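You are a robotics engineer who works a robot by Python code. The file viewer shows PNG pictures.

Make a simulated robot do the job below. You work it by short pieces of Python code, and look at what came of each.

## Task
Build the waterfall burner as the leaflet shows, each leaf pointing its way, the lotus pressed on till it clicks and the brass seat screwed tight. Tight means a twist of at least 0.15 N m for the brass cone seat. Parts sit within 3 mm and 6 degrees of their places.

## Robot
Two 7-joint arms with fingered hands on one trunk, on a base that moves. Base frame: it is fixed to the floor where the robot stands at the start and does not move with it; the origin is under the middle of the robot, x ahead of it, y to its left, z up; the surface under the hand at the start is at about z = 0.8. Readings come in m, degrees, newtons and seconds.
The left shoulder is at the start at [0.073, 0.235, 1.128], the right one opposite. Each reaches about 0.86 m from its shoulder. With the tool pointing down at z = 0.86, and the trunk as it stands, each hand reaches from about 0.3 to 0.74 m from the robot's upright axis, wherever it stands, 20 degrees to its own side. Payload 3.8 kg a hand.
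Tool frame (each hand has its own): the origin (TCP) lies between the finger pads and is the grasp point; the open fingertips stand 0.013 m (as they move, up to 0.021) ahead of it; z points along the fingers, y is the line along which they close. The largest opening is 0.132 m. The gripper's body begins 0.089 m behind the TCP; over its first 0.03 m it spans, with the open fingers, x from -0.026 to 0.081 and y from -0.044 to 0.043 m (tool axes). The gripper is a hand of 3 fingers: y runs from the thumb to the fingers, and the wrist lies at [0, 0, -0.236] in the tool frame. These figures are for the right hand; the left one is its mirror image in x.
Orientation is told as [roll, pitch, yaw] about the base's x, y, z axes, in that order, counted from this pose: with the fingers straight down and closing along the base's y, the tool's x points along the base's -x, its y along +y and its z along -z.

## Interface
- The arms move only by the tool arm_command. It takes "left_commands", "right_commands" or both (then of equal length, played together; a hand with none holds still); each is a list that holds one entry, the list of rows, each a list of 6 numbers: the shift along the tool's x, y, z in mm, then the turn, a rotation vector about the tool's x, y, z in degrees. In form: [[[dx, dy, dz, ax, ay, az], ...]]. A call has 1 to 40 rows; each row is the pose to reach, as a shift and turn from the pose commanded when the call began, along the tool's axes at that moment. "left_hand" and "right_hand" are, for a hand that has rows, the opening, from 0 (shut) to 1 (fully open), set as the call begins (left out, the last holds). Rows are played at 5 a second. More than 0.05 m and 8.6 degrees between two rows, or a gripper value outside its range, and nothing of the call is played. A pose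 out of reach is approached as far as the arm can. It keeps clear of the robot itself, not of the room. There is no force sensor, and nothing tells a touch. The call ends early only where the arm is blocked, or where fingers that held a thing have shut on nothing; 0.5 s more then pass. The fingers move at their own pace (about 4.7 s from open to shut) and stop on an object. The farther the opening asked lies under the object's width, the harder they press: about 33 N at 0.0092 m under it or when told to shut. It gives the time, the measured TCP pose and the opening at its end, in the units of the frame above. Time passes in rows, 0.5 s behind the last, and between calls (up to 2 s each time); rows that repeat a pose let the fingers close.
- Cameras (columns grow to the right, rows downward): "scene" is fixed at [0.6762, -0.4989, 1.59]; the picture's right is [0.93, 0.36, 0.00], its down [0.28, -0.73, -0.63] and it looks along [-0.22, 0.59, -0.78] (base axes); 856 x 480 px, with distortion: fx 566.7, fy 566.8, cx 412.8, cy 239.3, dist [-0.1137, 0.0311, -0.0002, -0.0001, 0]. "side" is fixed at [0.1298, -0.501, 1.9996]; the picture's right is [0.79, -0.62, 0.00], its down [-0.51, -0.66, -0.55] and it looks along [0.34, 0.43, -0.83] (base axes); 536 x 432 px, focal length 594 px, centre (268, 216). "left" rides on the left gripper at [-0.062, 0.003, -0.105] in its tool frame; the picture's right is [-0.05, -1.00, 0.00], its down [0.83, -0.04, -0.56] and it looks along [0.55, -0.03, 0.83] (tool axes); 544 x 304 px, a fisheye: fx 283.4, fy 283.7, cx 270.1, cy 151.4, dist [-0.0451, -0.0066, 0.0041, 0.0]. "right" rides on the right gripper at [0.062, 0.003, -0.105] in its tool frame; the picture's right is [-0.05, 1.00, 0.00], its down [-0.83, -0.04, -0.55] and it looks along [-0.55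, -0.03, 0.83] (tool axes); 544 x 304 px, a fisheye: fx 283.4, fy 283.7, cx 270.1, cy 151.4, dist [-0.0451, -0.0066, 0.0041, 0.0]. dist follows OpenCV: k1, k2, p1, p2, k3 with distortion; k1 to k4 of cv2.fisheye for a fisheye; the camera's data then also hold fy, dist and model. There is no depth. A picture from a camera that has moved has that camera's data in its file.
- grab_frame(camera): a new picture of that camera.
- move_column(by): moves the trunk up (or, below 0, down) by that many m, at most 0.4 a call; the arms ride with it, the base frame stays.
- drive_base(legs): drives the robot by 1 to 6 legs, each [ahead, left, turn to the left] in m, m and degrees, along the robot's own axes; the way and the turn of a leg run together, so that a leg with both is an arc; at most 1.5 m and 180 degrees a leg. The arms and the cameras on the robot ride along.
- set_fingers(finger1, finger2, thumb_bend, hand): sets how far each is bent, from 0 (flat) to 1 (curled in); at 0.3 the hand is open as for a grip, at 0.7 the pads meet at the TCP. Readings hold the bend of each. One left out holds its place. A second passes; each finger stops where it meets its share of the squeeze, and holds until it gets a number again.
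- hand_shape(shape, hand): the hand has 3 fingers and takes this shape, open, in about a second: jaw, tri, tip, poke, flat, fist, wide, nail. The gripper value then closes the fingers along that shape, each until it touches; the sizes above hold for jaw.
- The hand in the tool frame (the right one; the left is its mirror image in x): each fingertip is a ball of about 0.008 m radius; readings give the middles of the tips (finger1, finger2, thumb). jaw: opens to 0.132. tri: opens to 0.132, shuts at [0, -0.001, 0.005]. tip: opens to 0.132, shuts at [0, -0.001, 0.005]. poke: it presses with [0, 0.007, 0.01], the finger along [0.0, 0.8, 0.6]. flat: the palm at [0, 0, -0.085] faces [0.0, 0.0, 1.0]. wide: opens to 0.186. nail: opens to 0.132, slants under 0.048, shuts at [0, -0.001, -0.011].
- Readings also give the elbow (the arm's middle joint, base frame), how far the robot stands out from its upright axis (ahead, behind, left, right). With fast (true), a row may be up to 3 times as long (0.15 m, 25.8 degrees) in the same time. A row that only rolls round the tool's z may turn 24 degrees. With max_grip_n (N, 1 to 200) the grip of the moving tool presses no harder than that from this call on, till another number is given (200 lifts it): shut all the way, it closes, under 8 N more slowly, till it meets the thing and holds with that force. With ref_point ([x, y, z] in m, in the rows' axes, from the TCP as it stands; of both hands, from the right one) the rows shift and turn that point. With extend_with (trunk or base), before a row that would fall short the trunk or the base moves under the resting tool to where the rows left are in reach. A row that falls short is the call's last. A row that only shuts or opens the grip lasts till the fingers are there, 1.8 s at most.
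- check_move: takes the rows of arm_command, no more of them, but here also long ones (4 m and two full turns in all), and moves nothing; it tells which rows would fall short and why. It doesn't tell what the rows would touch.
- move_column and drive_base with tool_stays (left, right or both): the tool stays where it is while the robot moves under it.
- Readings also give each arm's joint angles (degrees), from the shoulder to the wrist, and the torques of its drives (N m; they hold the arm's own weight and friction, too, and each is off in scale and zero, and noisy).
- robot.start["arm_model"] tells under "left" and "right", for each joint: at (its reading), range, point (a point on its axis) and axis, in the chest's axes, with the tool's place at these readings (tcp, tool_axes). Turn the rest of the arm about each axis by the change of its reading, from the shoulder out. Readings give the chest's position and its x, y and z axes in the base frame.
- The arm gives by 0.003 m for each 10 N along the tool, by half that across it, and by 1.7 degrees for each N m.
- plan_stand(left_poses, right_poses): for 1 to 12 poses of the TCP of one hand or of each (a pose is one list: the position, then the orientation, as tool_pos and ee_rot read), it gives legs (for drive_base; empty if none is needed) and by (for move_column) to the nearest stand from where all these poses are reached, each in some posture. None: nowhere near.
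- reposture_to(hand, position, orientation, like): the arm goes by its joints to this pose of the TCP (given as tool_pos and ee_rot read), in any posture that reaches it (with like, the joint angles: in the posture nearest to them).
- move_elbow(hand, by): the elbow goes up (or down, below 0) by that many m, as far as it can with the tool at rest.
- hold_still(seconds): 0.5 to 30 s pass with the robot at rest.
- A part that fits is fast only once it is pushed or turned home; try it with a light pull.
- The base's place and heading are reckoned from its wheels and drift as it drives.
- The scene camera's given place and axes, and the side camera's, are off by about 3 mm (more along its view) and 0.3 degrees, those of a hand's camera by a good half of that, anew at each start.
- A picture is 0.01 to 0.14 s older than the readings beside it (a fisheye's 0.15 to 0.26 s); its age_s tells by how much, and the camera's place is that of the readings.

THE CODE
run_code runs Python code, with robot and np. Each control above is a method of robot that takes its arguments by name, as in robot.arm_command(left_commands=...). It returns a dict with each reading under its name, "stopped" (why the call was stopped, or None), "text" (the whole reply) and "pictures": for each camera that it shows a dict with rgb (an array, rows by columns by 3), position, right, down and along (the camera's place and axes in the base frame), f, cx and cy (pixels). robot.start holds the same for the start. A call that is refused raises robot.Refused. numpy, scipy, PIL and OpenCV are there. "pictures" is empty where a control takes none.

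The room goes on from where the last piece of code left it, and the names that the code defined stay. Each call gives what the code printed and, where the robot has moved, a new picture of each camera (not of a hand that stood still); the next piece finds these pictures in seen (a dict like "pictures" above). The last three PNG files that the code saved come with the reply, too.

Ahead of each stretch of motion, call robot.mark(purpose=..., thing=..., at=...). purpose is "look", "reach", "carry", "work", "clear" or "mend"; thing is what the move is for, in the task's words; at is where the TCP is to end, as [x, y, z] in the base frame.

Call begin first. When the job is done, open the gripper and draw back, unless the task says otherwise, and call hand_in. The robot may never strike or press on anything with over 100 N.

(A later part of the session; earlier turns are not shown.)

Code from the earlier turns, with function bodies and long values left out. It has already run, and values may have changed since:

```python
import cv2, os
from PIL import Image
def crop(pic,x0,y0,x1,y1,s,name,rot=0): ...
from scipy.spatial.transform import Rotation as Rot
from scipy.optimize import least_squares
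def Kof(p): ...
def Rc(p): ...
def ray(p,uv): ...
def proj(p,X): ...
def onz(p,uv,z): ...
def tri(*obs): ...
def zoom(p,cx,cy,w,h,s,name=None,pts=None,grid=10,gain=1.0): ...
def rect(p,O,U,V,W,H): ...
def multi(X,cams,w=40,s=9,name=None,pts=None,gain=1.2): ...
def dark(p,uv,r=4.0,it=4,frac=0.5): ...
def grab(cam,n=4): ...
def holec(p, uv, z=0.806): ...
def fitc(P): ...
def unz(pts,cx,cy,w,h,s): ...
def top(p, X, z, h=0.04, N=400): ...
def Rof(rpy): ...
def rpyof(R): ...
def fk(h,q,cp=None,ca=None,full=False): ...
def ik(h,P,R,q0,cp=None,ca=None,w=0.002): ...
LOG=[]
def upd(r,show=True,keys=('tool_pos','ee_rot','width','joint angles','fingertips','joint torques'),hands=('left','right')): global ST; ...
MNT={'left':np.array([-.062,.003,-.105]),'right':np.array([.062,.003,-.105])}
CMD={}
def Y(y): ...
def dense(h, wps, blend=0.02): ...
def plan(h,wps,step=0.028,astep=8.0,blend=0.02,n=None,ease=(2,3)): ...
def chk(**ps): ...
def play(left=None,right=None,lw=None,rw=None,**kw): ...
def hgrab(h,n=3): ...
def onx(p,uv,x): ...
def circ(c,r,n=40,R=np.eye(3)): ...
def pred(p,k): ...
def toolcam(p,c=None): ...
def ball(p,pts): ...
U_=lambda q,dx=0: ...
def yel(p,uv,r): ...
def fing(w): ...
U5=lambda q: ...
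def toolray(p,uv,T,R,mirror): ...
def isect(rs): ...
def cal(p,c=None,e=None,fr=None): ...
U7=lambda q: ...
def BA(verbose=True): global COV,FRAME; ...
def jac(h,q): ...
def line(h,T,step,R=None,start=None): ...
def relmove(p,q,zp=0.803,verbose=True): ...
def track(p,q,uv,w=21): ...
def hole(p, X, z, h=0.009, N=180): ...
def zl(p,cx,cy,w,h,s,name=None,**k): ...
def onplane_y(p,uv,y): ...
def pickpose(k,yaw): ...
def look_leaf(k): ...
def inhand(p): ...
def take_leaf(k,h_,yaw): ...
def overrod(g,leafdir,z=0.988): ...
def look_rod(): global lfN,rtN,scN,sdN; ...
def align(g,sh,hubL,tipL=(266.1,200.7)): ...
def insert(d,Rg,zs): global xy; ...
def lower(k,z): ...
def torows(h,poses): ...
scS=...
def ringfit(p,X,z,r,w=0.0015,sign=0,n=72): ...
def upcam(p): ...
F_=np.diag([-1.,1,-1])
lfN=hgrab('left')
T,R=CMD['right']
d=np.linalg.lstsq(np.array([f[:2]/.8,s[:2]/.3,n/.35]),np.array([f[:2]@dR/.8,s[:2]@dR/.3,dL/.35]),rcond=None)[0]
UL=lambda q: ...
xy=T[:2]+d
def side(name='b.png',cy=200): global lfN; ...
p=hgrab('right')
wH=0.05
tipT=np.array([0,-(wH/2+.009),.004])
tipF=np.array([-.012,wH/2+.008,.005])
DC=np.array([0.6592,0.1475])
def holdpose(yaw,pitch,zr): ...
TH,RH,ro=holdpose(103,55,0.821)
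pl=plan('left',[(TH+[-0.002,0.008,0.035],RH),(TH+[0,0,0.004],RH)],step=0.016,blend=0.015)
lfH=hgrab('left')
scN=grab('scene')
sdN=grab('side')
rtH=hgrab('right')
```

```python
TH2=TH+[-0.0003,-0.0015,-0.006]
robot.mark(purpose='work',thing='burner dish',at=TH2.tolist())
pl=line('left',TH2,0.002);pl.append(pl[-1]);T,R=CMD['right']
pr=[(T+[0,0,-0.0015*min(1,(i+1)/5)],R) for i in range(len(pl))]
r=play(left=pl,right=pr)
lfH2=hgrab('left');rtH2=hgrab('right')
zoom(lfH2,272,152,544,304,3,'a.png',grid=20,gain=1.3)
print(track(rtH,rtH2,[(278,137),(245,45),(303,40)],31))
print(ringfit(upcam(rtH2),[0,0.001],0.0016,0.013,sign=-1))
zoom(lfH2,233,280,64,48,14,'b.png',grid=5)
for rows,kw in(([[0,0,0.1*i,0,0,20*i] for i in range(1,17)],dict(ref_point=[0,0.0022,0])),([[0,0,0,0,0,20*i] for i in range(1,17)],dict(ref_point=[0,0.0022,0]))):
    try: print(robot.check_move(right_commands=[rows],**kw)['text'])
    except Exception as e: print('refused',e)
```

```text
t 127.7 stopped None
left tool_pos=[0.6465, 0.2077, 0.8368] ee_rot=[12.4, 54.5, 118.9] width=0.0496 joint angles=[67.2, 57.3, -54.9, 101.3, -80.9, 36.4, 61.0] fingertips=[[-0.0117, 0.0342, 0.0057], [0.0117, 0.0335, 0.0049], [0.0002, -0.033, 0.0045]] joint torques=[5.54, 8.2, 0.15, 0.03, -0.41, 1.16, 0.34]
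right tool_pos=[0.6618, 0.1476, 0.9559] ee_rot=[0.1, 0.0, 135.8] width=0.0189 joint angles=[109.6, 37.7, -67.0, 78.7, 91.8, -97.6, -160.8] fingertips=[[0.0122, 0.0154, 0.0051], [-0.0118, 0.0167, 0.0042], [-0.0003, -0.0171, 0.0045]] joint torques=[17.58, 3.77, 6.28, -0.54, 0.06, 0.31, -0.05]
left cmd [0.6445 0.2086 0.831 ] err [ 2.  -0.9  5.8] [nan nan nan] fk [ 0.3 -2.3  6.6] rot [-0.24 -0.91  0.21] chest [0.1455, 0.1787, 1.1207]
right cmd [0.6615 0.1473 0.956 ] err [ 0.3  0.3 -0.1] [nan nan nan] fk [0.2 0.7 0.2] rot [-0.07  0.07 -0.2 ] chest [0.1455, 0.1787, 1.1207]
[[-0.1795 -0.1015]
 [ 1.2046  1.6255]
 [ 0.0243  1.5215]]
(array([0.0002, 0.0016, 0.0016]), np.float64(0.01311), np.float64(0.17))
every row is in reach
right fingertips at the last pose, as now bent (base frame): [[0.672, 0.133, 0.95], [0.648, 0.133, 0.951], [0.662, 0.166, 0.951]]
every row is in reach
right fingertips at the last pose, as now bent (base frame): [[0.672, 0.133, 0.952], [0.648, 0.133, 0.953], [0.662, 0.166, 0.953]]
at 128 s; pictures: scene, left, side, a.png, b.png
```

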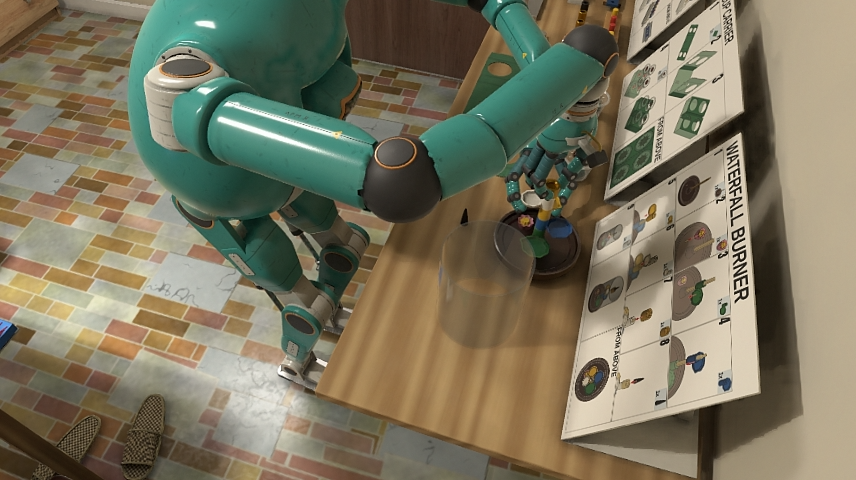

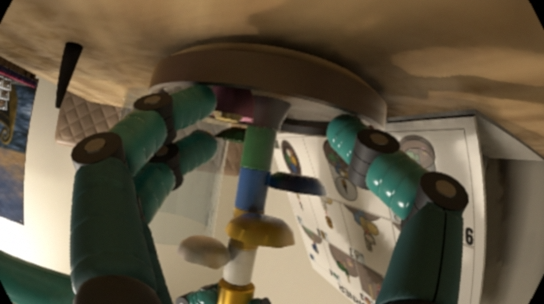

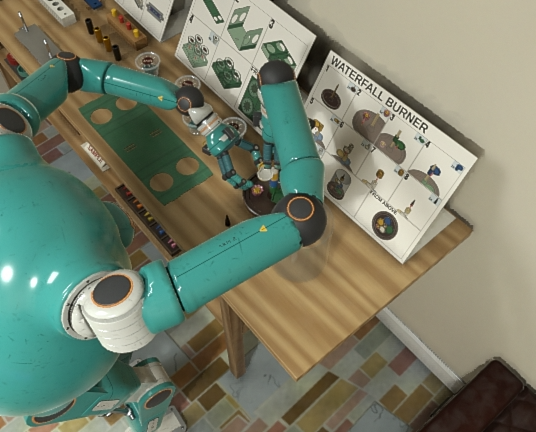

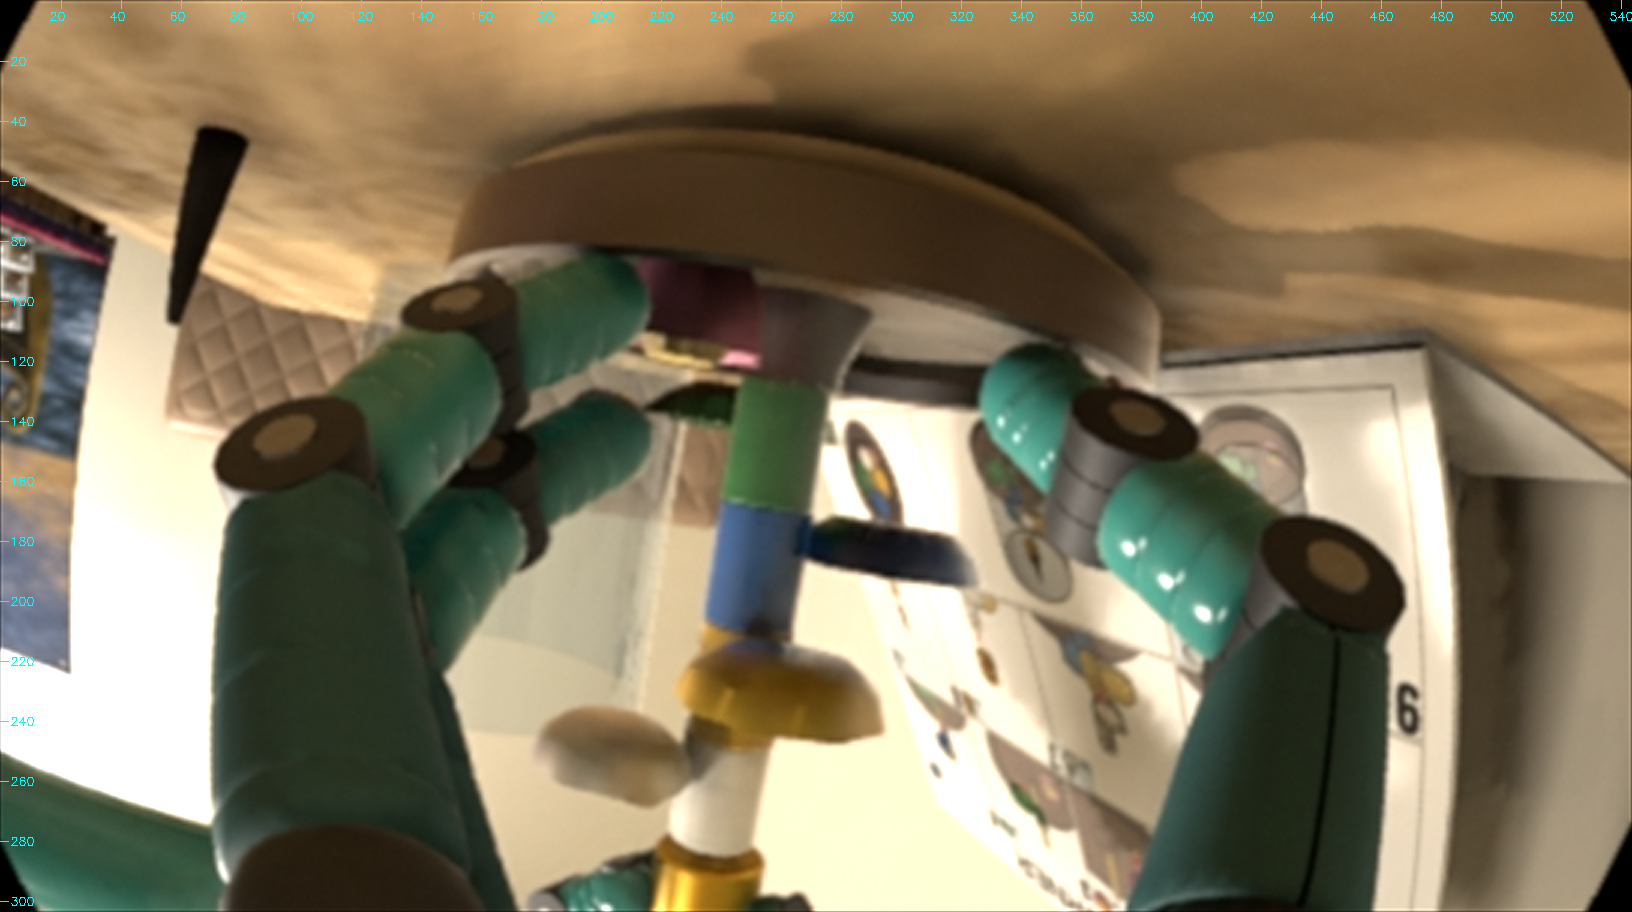

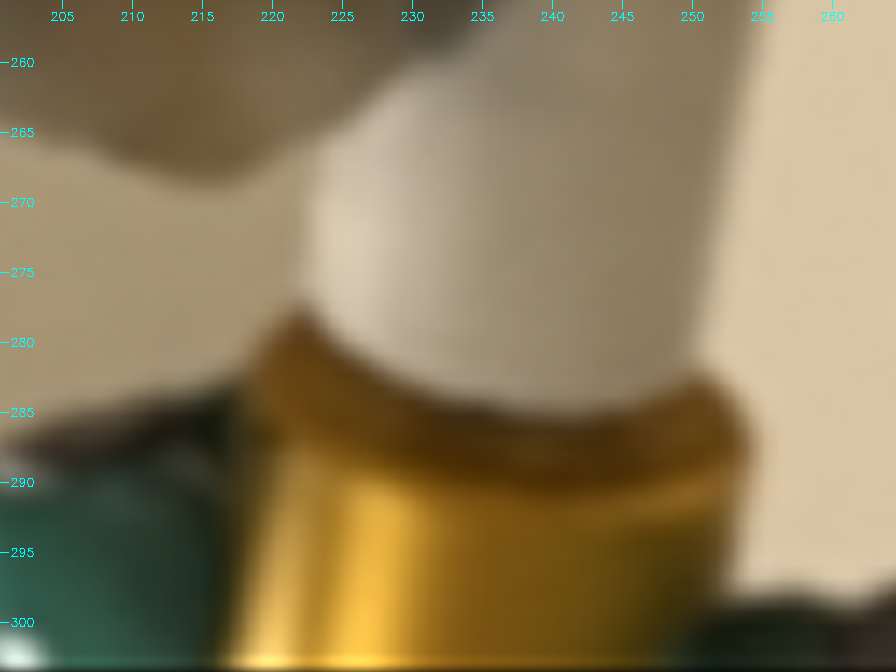

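```python
def gap(l,name=None):
    im=l['rgb'].astype(np.float32);t=np.arange(272,299,0.1);pr_=0
    for du in(-2,-1,0,1,2): pr_=pr_+cv2.remap(im,(236.5+du-(t-285)*0.11).astype(np.float32)[None],(t+du*0.12).astype(np.float32)[None],cv2.INTER_CUBIC)[0]/5
    gB=np.gradient(pr_[:,2]);i=gB.argmin();gR=np.gradient(pr_[:,0]);j=i+5+gR[i+5:].argmax()
    print('white edge',t[i].round(1),'seat edge',t[j].round(1),'px',(t[j]-t[i]).round(1))
    if name: zoom(l,233,280,64,48,14,name,grid=5)
gap(lfH2)
cl=cal(lfH2);u=np.r_[(cl['position'][:2]-DC)/np.linalg.norm(cl['position'][:2]-DC),0]
print('px at gap 0,1,4 mm',[(proj(cl,np.r_[DC,0.934+g_]+u*0.013)-proj(cl,np.r_[DC,0.934]+u*0.0098))[1].round(1) for g_ in(0,.001,.004)])
def twist(angs,dzs,ref=(0,0.002,0),w=None,**kw):
    rows=[[0,0,float(dz),0,0,float(a)] for a,dz in zip(angs,dzs)]
    if w is not None: kw['right_hand']=w
    r=robot.arm_command(right_commands=[rows],ref_point=list(ref),**kw)
    T,R=CMD['right'];R2=R@Rot.from_rotvec([0,0,np.radians(angs[-1])]).as_matrix()
    CMD['right']=[T+R@(np.array(ref)+[0,0,dzs[-1]/1000])-R2@np.array(ref),R2]
    upd(r,hands=['right'])
    print('cmd',CMD['right'][0],rpyof(R2)[2].round(1),'err',np.round((r['right_tool_pos']-CMD['right'][0])*1000,1),'rot',np.round(np.degrees(Rot.from_matrix(Rof(r['right_ee_rot'])@R2.T).as_rotvec()),2),'L torques',r['left_joint torques'])
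    if r['stopped']: print('!!!',r['text'])
    return r
robot.mark(purpose='work',thing='brass seat',at=(CMD['right'][0]-[0,0,0.004]).tolist())
r=twist([0,0,8,20,35,50,60,60],[1,2,2.5,2.7,2.8,2.9,3,3])
l=hgrab('left');gap(l,'b.png');p=hgrab('right');print(ringfit(upcam(p),[0,0.001],0.0016,0.013,sign=-1))
```

```text
white edge 284.9 seat edge 290.2 px 5.3
px at gap 0,1,4 mm [np.float64(2.1), np.float64(3.3), np.float64(7.0)]
t 129.5 stopped None
right tool_pos=[0.6621, 0.1468, 0.9541] ee_rot=[0.0, 0.0, 75.9] width=0.0191 joint angles=[110.3, 38.3, -68.4, 78.9, 92.9, -96.7, -101.0] fingertips=[[0.0123, 0.0143, 0.0044], [-0.0118, 0.0167, 0.0042], [-0.0003, -0.0171, 0.0045]] joint torques=[15.44, 3.14, 5.53, -0.37, 0.01, 0.05, -0.01]
cmd [0.6621 0.1454 0.953 ] 76.0 err [0.  1.4 1.1] rot [ 0.   0.  -0.1] L torques [5.85, 8.66, 0.44, -0.79, -0.48, 1.01, 0.36]
white edge 284.2 seat edge 290.0 px 5.8
(array([0.0005, 0.0014, 0.0016]), np.float64(0.01321), np.float64(0.13))
at 129 s; pictures: scene, right, side, b.png
```

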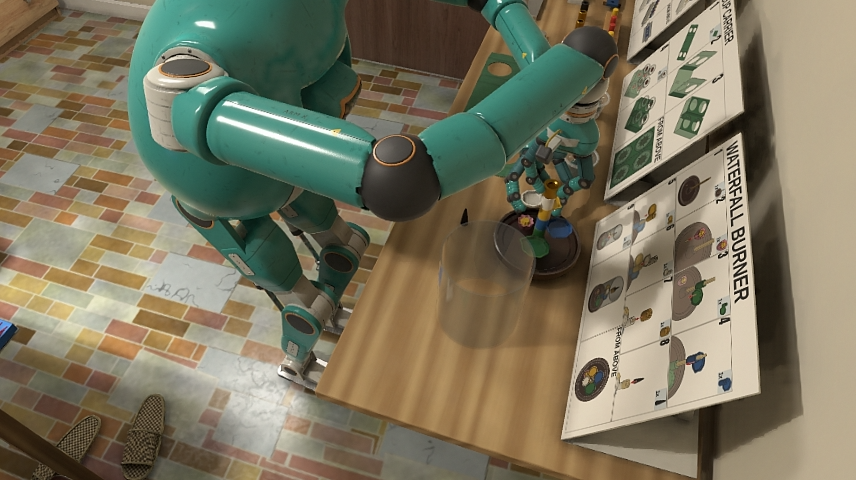

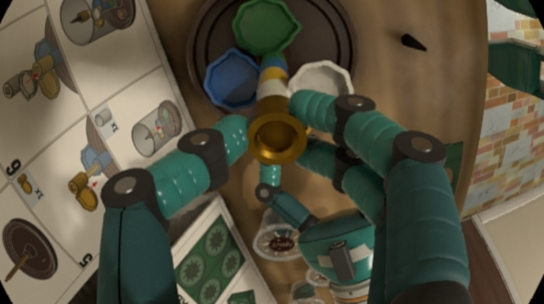

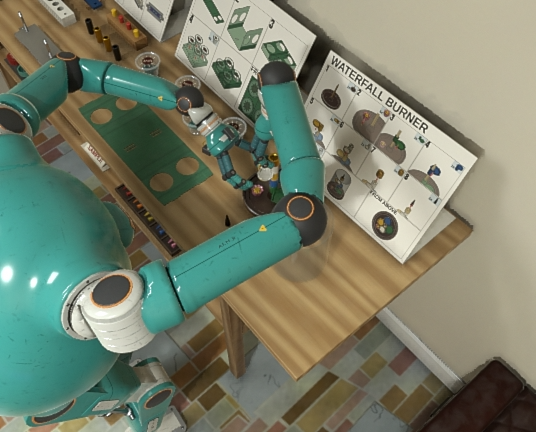

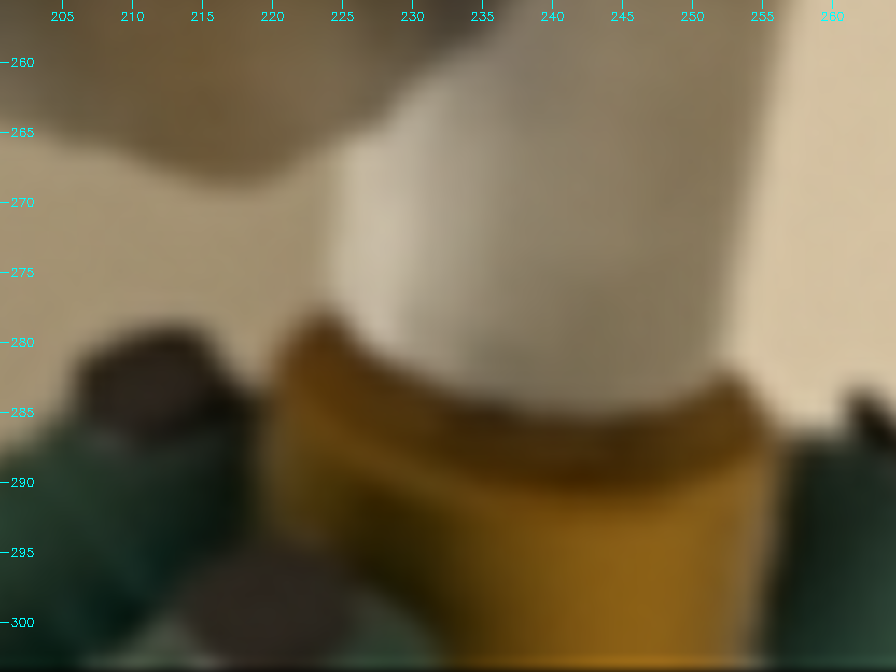

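```python
print(track(lfH2,l,[(70,45),(58,103),(385,110),(153,80),(259,127),(255,170),(320,190),(290,240),(185,250),(470,112)],15))
sc_=grab('scene');sd_=grab('side')
print(track(scN,sc_,[(524,221),(535,245),(559,228),(531,198),(575,255),(545,212)],11),track(scS,sc_,[(524,221),(535,245),(559,228),(531,198),(575,255),(545,212)],11))
zoom(np.clip(128+2*(l['rgb'].astype(float)-lfH2['rgb']),0,255),272,152,544,304,2,'b.png',grid=0)
```

```text
[[0.7717 0.2514]
 [0.8745 0.6611]
 [1.5573 0.1345]
 [1.2155 0.5194]
 [1.9793 0.0473]
 [1.0209 0.1606]
 [1.7701 0.1074]
 [2.2016 0.22  ]
 [1.6596 0.6402]
 [0.5843 0.1269]]
[[ 0.0497  0.1382]
 [-0.0058 -0.0003]
 [-0.2677 -0.0463]
 [ 0.9085  0.3574]
 [ 0.1116  0.0437]
 [ 0.1926  0.1604]] [[ 0.1451  0.0142]
 [ 1.5987  7.3007]
 [ 0.5298 -0.0779]
 [ 2.6264  0.3219]
 [-1.8842  4.9511]
 [-0.6741  0.4148]]
at 129 s; pictures: b.png
```

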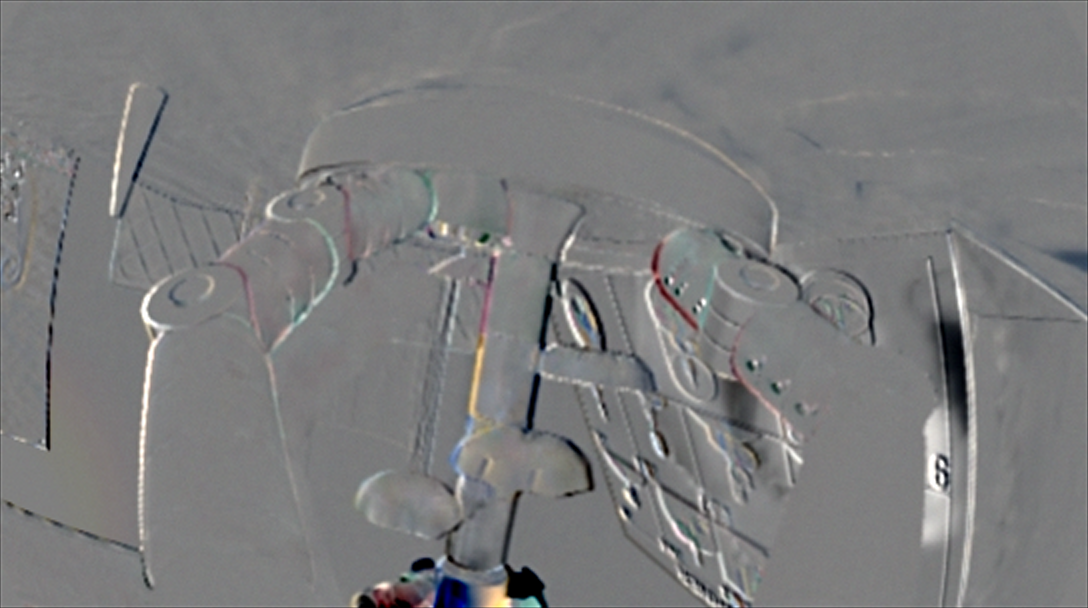

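```python
def ramp(total,step=20):
    n=int(np.ceil(abs(total)/step))+1;w=np.ones(n);w[0]=w[-1]=0.5;return np.cumsum(w)/w.sum()*total
def seatlook():
    global lL,pR
    lL=hgrab('left');gap(lL,'b.png');pR=hgrab('right');print(ringfit(upcam(pR),[0,0.001],0.0016,0.013,sign=-1))
    print('left view',np.round(track(lfH2,lL,[(70,45),(385,110),(153,80),(235,115),(320,190),(290,240),(185,250)],15),1).tolist())
a=np.r_[ramp(150),150]
r=twist(a,a/150*0.4,ref=(0,0.0015,0),max_grip_n=11);seatlook()
```

```text
t 131.6 stopped None
right tool_pos=[0.6601, 0.147, 0.9547] ee_rot=[0.2, 0.3, -74.3] width=0.0189 joint angles=[111.4, 39.2, -70.4, 80.3, 94.4, -94.9, 50.0] fingertips=[[0.0123, 0.0143, 0.0044], [-0.0118, 0.0167, 0.0042], [-0.0002, -0.0175, 0.0039]] joint torques=[15.38, 4.81, 4.86, -0.38, -0.12, 0.05, 0.04]
cmd [0.6592 0.1453 0.9526] -74.0 err [0.9 1.7 2.1] rot [ 0.34 -0.11 -0.3 ] L torques [6.38, 8.76, 0.91, -0.64, -0.31, 1.26, 0.14]
white edge 284.1 seat edge 290.0 px 5.9
(array([-0.0003,  0.0012,  0.0016]), np.float64(0.01307), np.float64(0.4))
left view [[0.5, 0.20000000298023224], [1.7000000476837158, -0.4000000059604645], [1.5, 0.4000000059604645], [2.299999952316284, 0.0], [1.7000000476837158, -0.20000000298023224], [2.4000000953674316, -0.10000000149011612], [2.200000047683716, 0.5]]
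at 132 s; pictures: scene, right, side, b.png
```

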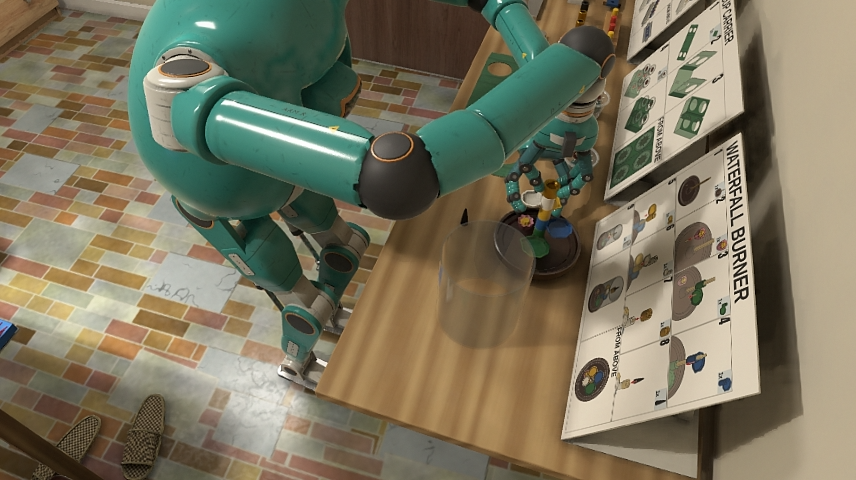

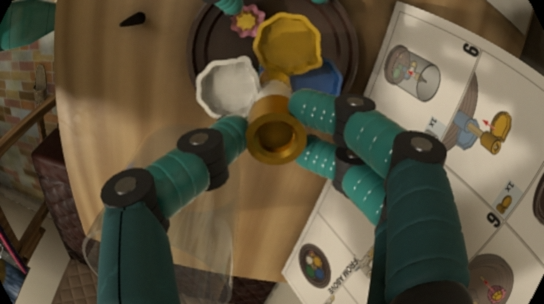

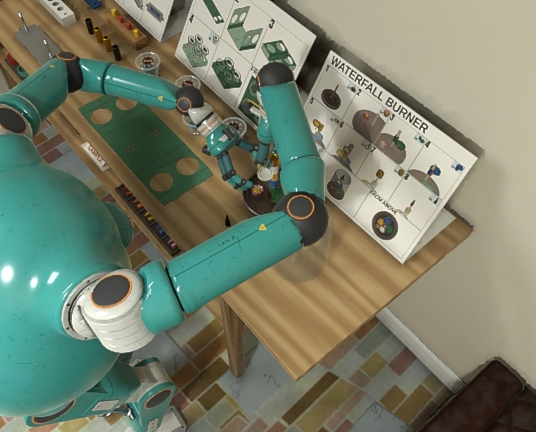

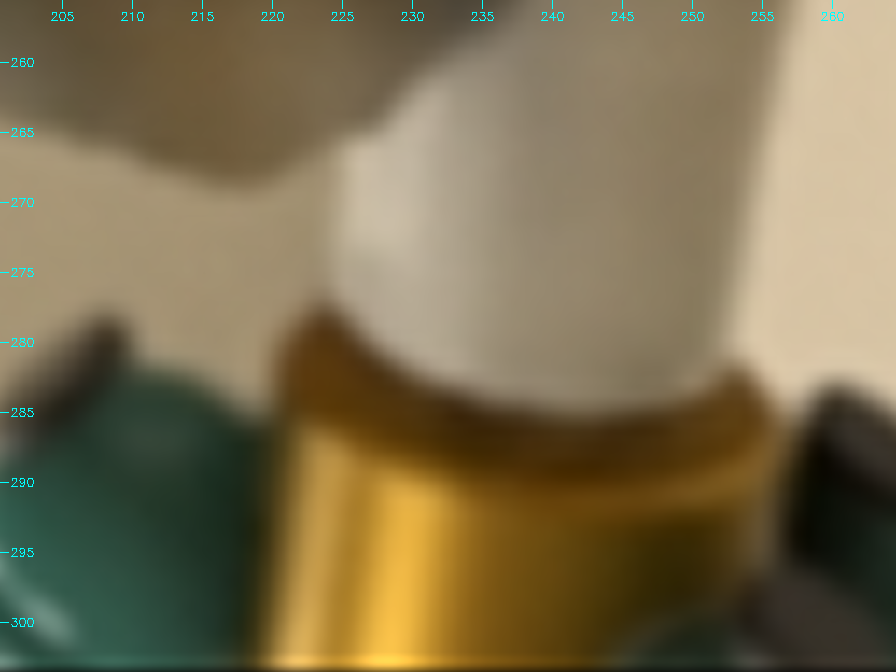

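```python
GL=[lfH2,l,lL]
a=np.r_[ramp(112),112]
r=twist(a,a/112*0.3,ref=(0,0.0014,0));seatlook();GL.append(lL)
def gapstrip(ls,name='b.png'):
    Image.fromarray(np.vstack([np.hstack([zoom(x,238,284,50,28,14,grid=5) for x in (ls+[ls[-1]])[i:i+2]]) for i in range(0,len(ls),2)])).save(name)
gapstrip(GL)
```

```text
t 133.3 stopped None
right tool_pos=[0.6614, 0.1485, 0.9552] ee_rot=[-0.3, 0.1, 173.9] width=0.0184 joint angles=[113.4, 39.4, -74.1, 79.4, 96.9, -92.5, 161.1] fingertips=[[0.0123, 0.0143, 0.0044], [-0.0114, 0.0173, 0.0043], [-0.0002, -0.0175, 0.0039]] joint torques=[15.89, 4.48, 4.75, -0.43, 0.07, -0.6, 0.03]
cmd [0.6607 0.1471 0.9523] 174.0 err [0.7 1.4 2.9] rot [ 0.29 -0.13 -0.1 ] L torques [6.2, 9.0, 0.62, -0.71, -0.52, 1.04, 0.36]
white edge 284.9 seat edge 289.1 px 4.2
(array([0.0004, 0.0008, 0.0016]), np.float64(0.01326), np.float64(0.09))
left view [[0.5, 0.30000001192092896], [1.899999976158142, -0.0], [1.600000023841858, 0.4000000059604645], [2.299999952316284, 0.30000001192092896], [1.7999999523162842, -0.0], [2.299999952316284, 0.30000001192092896], [2.0999999046325684, 0.6000000238418579]]
at 133 s; pictures: scene, right, side, b.png
```

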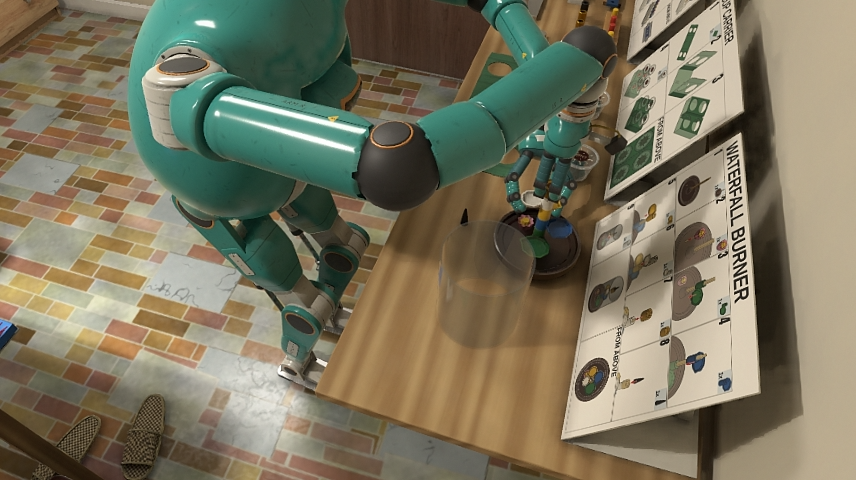

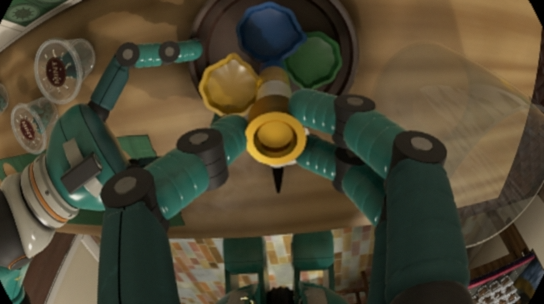

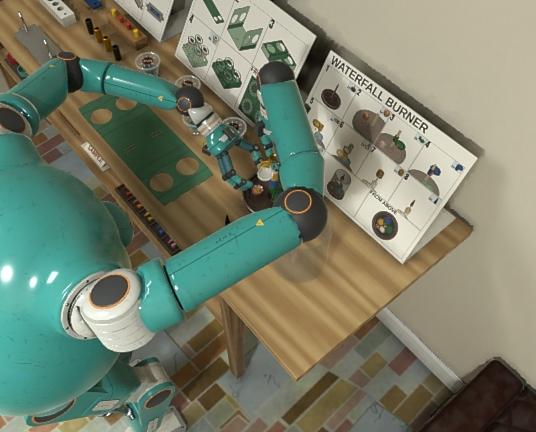

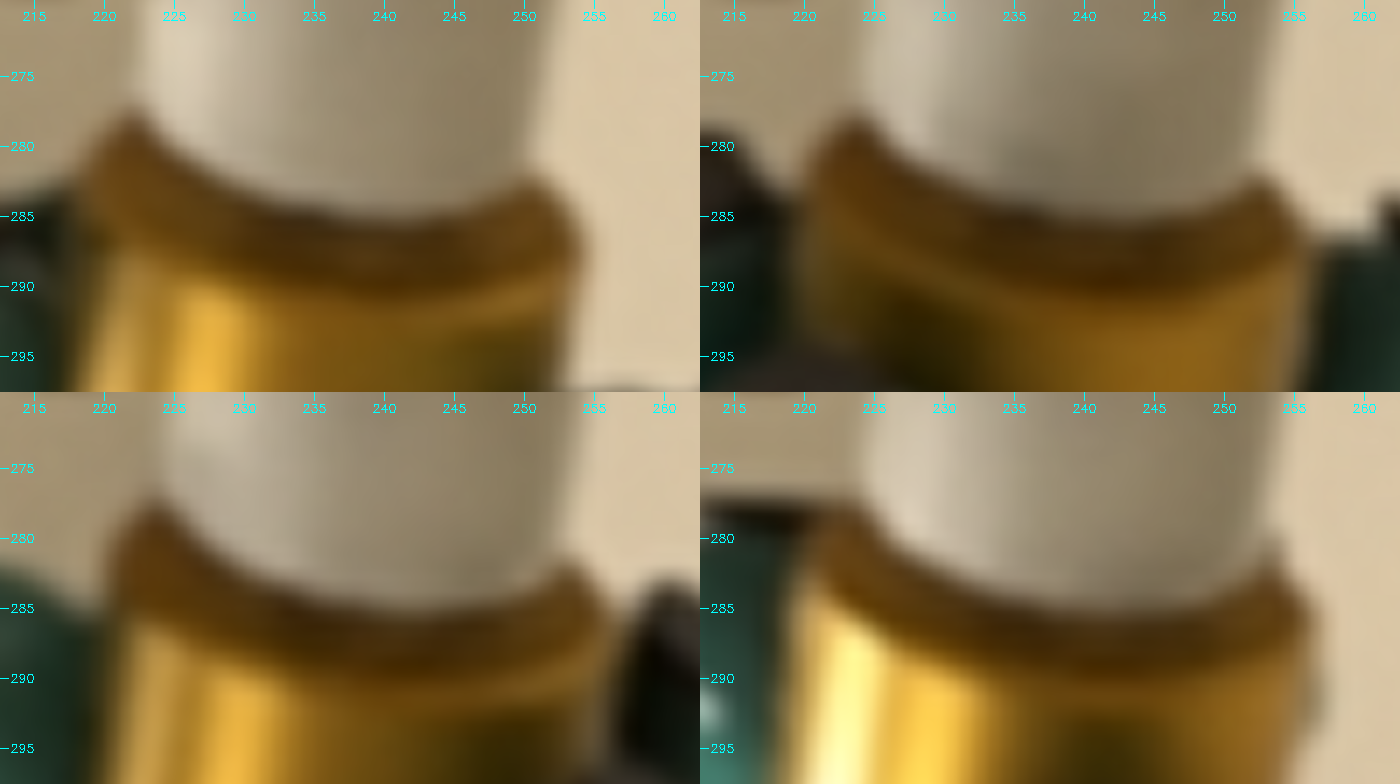

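```python
def rewind(ang=322):
    a=np.r_[0,-ramp(ang,23.5),-ang]
    r=twist(a,a*0,ref=(0,0.0014,0),w=0.035/0.132)
    p=hgrab('right');s=ringfit(upcam(p),[0,0.001],0.003,0.013,sign=-1);print('free seat',s);return s
s=rewind();l=hgrab('left');gap(l);GL=[l]
if np.hypot(s[0][0],s[0][1]-0.0014)<0.0013:
    a=np.r_[0,ramp(322,21),322]
    r=twist(a,a/322*1.0,ref=(0,0.0014,0),w=0.0);seatlook();GL.append(lL)
gapstrip(GL)
```

```text
t 137.8 stopped None
right tool_pos=[0.6614, 0.1482, 0.9535] ee_rot=[0.0, 0.0, 136.0] width=0.0342 joint angles=[109.7, 38.0, -67.5, 79.1, 92.1, -97.1, -160.8] fingertips=[[0.0116, 0.0248, 0.0053], [-0.0121, 0.0254, 0.0048], [0.0001, -0.0268, 0.0038]] joint torques=[17.97, 3.46, 6.33, 0.31, 0.19, 0.0, 0.08]
cmd [0.6615 0.1467 0.9523] 136.0 err [-0.1  1.5  1.2] rot [ 0.  0. -0.] L torques [6.16, 8.59, 0.91, -0.61, -0.32, 1.14, 0.19]
free seat (array([0.0012, 0.0003, 0.003 ]), np.float64(0.01316), np.float64(0.13))
white edge 284.9 seat edge 290.0 px 5.1
at 138 s; pictures: scene, right, side, b.png
```

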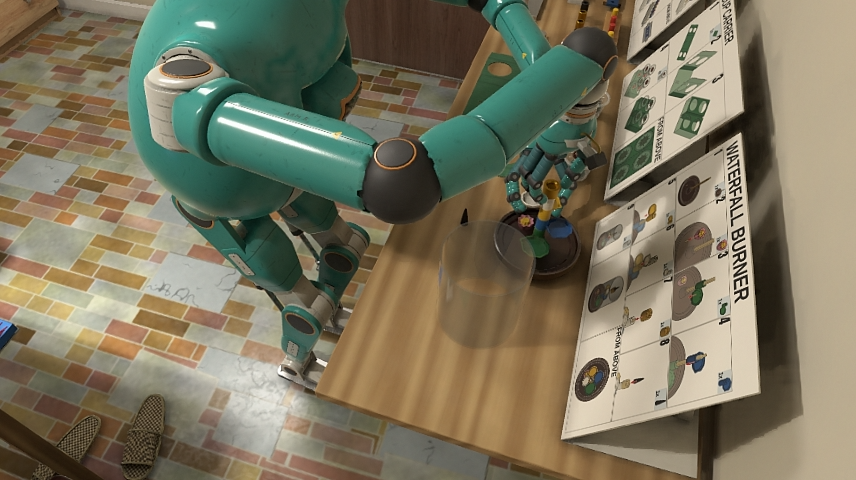

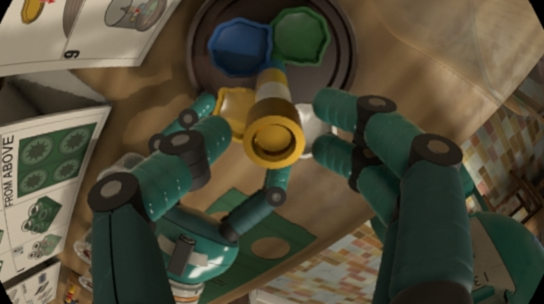

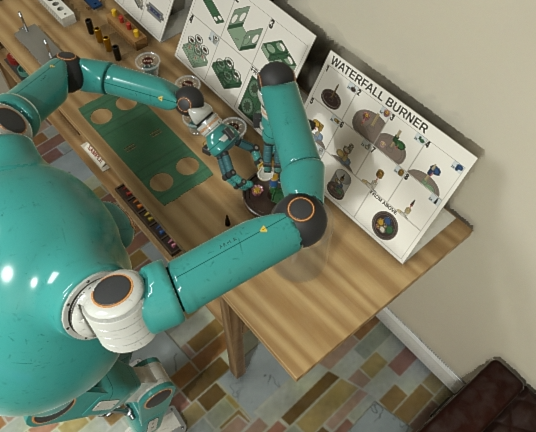

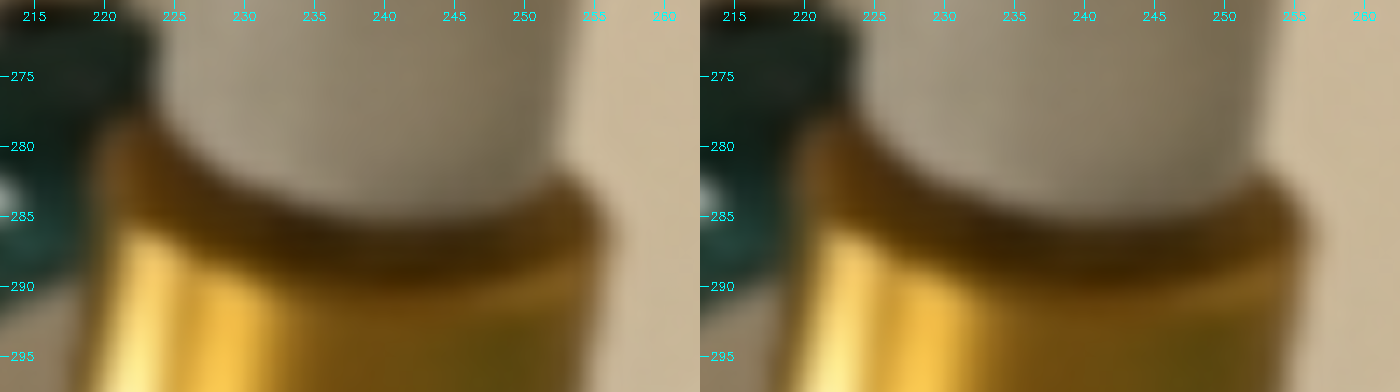

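```python
def twist(angs,dzs,ref=(0,0.0014,0),w=None,shift=(0,0,0),**kw):
    T,R=CMD['right'];sh=R.T@np.array(shift,float)*1000
    rows=[[float(sh[0]),float(sh[1]),float(dz+sh[2]),0,0,float(a)] for a,dz in zip(angs,dzs)]
    if w is not None: kw['right_hand']=w
    r=robot.arm_command(right_commands=[rows],ref_point=list(ref),**kw)
    R2=R@Rot.from_rotvec([0,0,np.radians(angs[-1])]).as_matrix()
    CMD['right']=[T+shift+R@(np.array(ref)+[0,0,dzs[-1]/1000])-R2@np.array(ref),R2]
    upd(r,hands=['right'])
    print('cmd',CMD['right'][0],rpyof(R2)[2].round(1),'err',np.round((r['right_tool_pos']-CMD['right'][0])*1000,1),'rot',np.round(np.degrees(Rot.from_matrix(Rof(r['right_ee_rot'])@R2.T).as_rotvec()),2),'L torques',r['left_joint torques'])
    if r['stopped']: print('!!!',r['text'])
    return r
a=np.r_[0,0,0,0,ramp(322,21),322]
r=twist(a,a/322*1.3,w=0.0,shift=(0,0.001,0));seatlook();GL.append(lL)
gapstrip(GL)
```

```text
t 143.2 stopped None
right tool_pos=[0.6622, 0.1505, 0.9512] ee_rot=[-0.3, 0.2, 174.0] width=0.0157 joint angles=[112.8, 38.9, -73.3, 79.3, 96.0, -92.8, 161.1] fingertips=[[0.012, 0.0156, 0.0049], [-0.012, 0.0172, 0.0058], [0.0004, -0.0177, 0.0039]] joint torques=[17.76, 4.75, 5.45, -0.45, 0.12, -0.83, 0.04]
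cmd [0.6607 0.1481 0.951 ] 174.0 err [1.5 2.4 0.2] rot [ 0.28 -0.23  0.  ] L torques [5.97, 8.37, 0.73, -0.18, -0.3, 1.18, 0.31]
white edge 286.0 seat edge 290.0 px 4.0
(array([0.0019, 0.0018, 0.0016]), np.float64(0.01356), np.float64(0.12))
left view [[-0.800000011920929, 0.699999988079071], [2.0999999046325684, 0.4000000059604645], [-0.20000000298023224, 0.699999988079071], [2.0, 0.699999988079071], [2.0, 0.8999999761581421], [2.5, 1.5], [0.8999999761581421, 1.7000000476837158]]
at 143 s; pictures: scene, right, side, b.png
```

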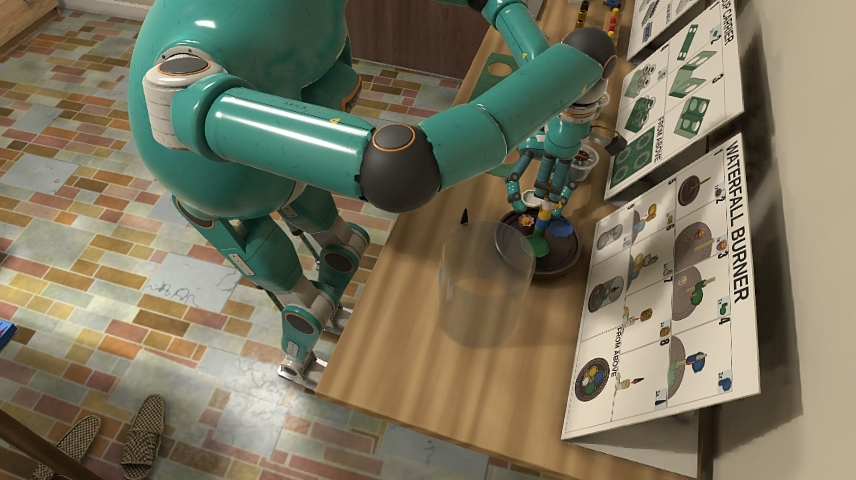

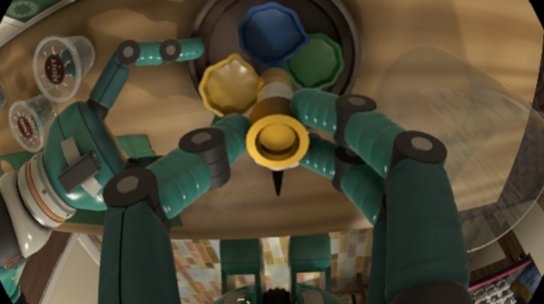

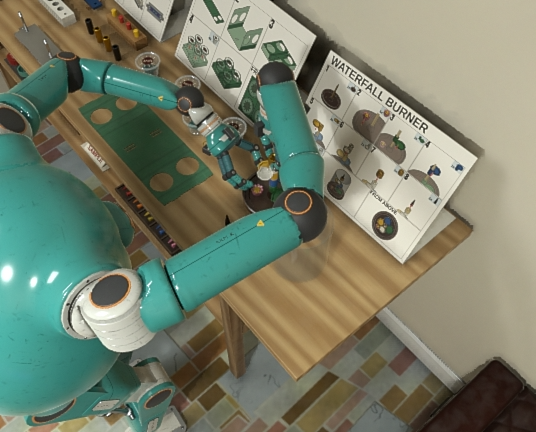

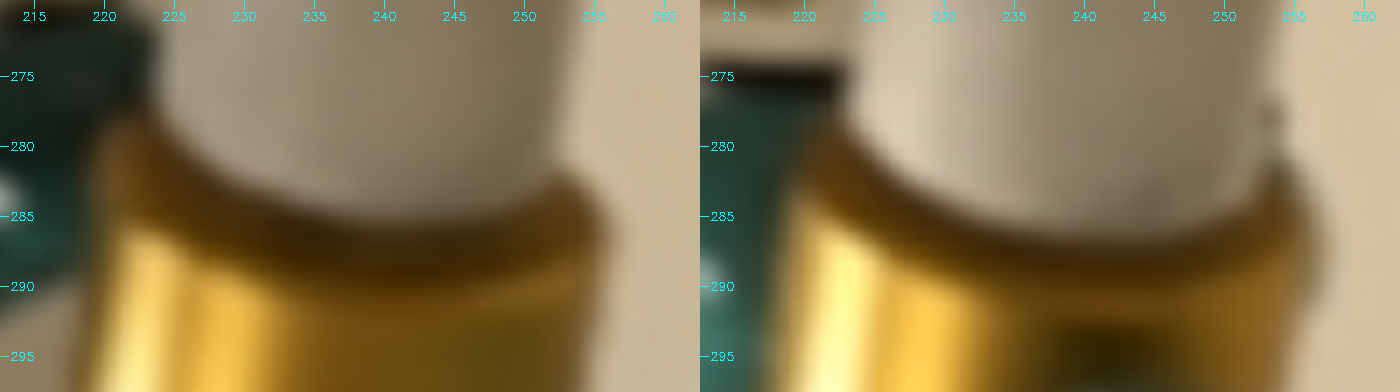

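```python
s=rewind();l=hgrab('left');gap(l);GL=[GL[0],l]
if np.hypot(s[0][0],s[0][1]-0.0014)<0.0025:
    a=np.r_[0,0,0,0,ramp(322,21),322]
    r=twist(a,a/322*1.2,w=0.0,shift=(-0.0003,-0.0007,0.001));seatlook();GL.append(lL)
gapstrip(GL)
```

```text
t 147.9 stopped None
right tool_pos=[0.6609, 0.1484, 0.9519] ee_rot=[0.1, 0.0, 136.0] width=0.0337 joint angles=[109.6, 37.9, -67.4, 79.2, 91.9, -97.3, -160.7] fingertips=[[0.0121, 0.0241, 0.0052], [-0.0116, 0.0255, 0.0056], [-0.0003, -0.0266, 0.0041]] joint torques=[16.9, 4.42, 4.95, 0.12, 0.17, 0.12, 0.04]
cmd [0.6615 0.1477 0.951 ] 136.0 err [-0.6  0.7  0.9] rot [-0.07  0.07 -0.  ] L torques [6.53, 8.85, 1.11, -0.07, -0.09, 1.33, 0.13]
free seat (array([ 0.001 , -0.0003,  0.003 ]), np.float64(0.01317), np.float64(0.15))
white edge 286.9 seat edge 290.2 px 3.3
t 152.4 stopped None
right tool_pos=[0.661, 0.1491, 0.9512] ee_rot=[-0.1, -0.1, 173.8] width=0.0164 joint angles=[113.0, 39.2, -73.6, 79.4, 96.3, -92.8, 161.2] fingertips=[[0.0119, 0.0137, 0.0049], [-0.0112, 0.0154, 0.0044], [-0.0001, -0.0189, 0.0042]] joint torques=[16.58, 3.26, 5.0, 0.01, 0.8, -0.65, 0.1]
cmd [0.6604 0.1474 0.9508] 174.0 err [0.6 1.7 0.4] rot [ 0.11  0.09 -0.2 ] L torques [6.35, 9.29, 1.46, -0.44, -0.32, 1.1, 0.31]
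white edge 286.9 seat edge 289.1 px 2.2
(array([ 0.0015, -0.0004,  0.0016]), np.float64(0.01351), np.float64(0.12))
left view [[-0.8999999761581421, 0.800000011920929], [2.799999952316284, 0.699999988079071], [0.10000000149011612, 0.699999988079071], [2.200000047683716, 1.100000023841858], [1.7999999523162842, 1.5], [2.200000047683716, 2.5], [1.2000000476837158, 1.7000000476837158]]
at 152 s; pictures: scene, side, b.png
```

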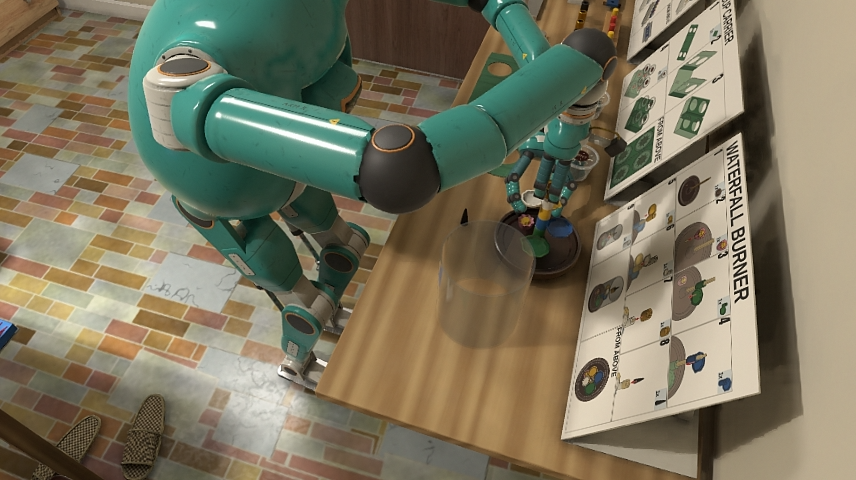

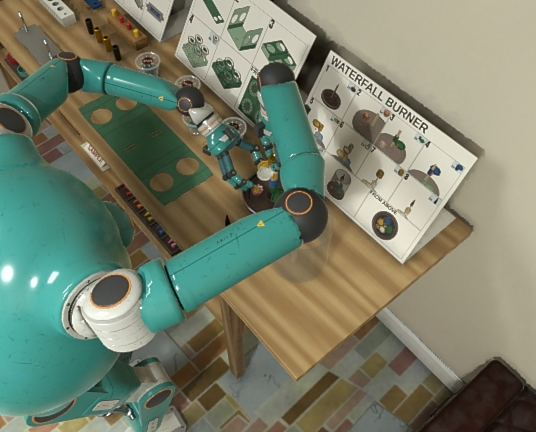

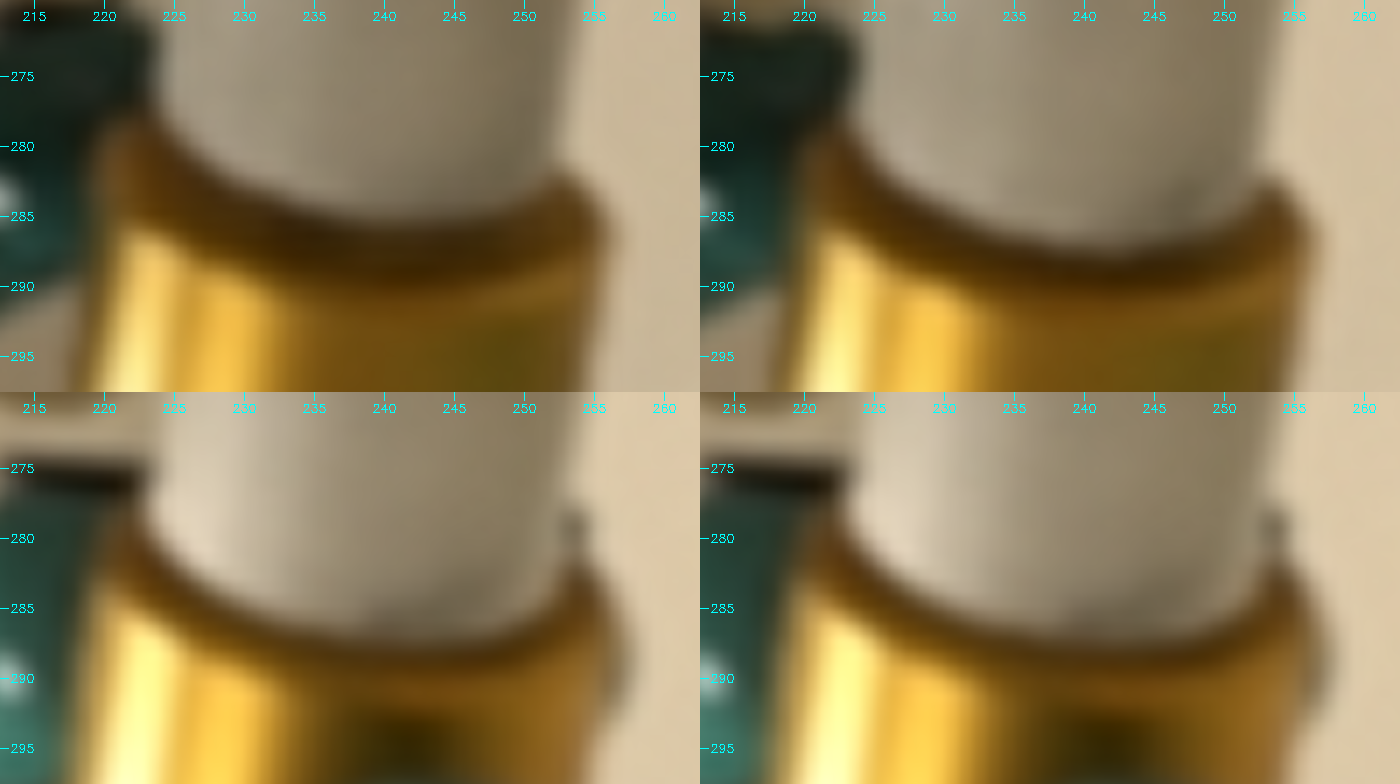

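```python
print('j7 torque in free air',np.mean([x['right_joint torques'][6] for x in LOG[:45]]).round(3),np.std([x['right_joint torques'][6] for x in LOG[:45]]).round(3))
s=rewind(186);l0=hgrab('left');gap(l0);GL=[l0]
T,R=CMD['right'];sh=R@F_@np.array([s[0][0]-0.0005,s[0][1]-0.0010,0]);print(sh)
sc0=grab('scene')
a=np.r_[0,0,0,0,0,ramp(40,10),40]
r=twist(a,a*0,ref=(0,0.001,0),w=0.0,shift=np.clip(sh,-.0012,.0012),max_grip_n=17);seatlook();GL.append(lL)
gapstrip(GL)
zoom(np.clip(128+2*(lL['rgb'].astype(float)-l0['rgb']),0,255),272,152,544,304,2,'a.png',grid=0)
```

```text
j7 torque in free air -0.009 0.052
t 155.8 stopped None
right tool_pos=[0.6593, 0.1464, 0.9528] ee_rot=[0.2, -0.1, 0.0] width=0.0334 joint angles=[109.5, 38.6, -68.4, 80.0, 92.6, -96.1, -24.7] fingertips=[[0.0124, 0.0257, 0.0069], [-0.0119, 0.0254, 0.0048], [0.0005, -0.0267, 0.0051]] joint torques=[17.05, 4.45, 5.96, 0.31, 0.27, -0.02, -0.03]
cmd [0.6602 0.1446 0.9508] 0.0 err [-0.9  1.8  2. ] rot [ 0.2 -0.1  0. ] L torques [6.4, 8.87, 1.12, -0.22, -0.37, 0.96, 0.33]
free seat (array([0.0006, 0.0022, 0.003 ]), np.float64(0.01325), np.float64(0.17))
white edge 286.9 seat edge 289.1 px 2.2
[0.0001 0.0012 0.    ]
t 158.1 stopped None
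right tool_pos=[0.6596, 0.1473, 0.9515] ee_rot=[0.2, 0.0, -40.0] width=0.016 joint angles=[110.2, 38.8, -69.4, 80.2, 93.2, -95.5, 15.7] fingertips=[[0.0116, 0.0165, 0.0036], [-0.0129, 0.0171, 0.0047], [0.0, -0.0154, 0.0042]] joint torques=[18.87, 5.95, 6.18, -0.14, -0.49, 0.04, 0.03]
cmd [0.6597 0.146  0.9508] -40.0 err [-0.1  1.3  0.7] rot [ 0.15 -0.13 -0.  ] L torques [6.46, 8.58, 1.24, 0.02, -0.27, 1.22, 0.26]
white edge 286.9 seat edge 289.1 px 2.2
(array([0.0016, 0.0024, 0.0016]), np.float64(0.0135), np.float64(0.16))
left view [[-1.0, 0.5], [3.799999952316284, 0.8999999761581421], [0.8999999761581421, 1.0], [3.9000000953674316, 1.399999976158142], [3.299999952316284, 2.0999999046325684], [3.5, 2.700000047683716], [1.899999976158142, 2.5999999046325684]]
at 158 s; pictures: scene, right, side, b.png, a.png
```

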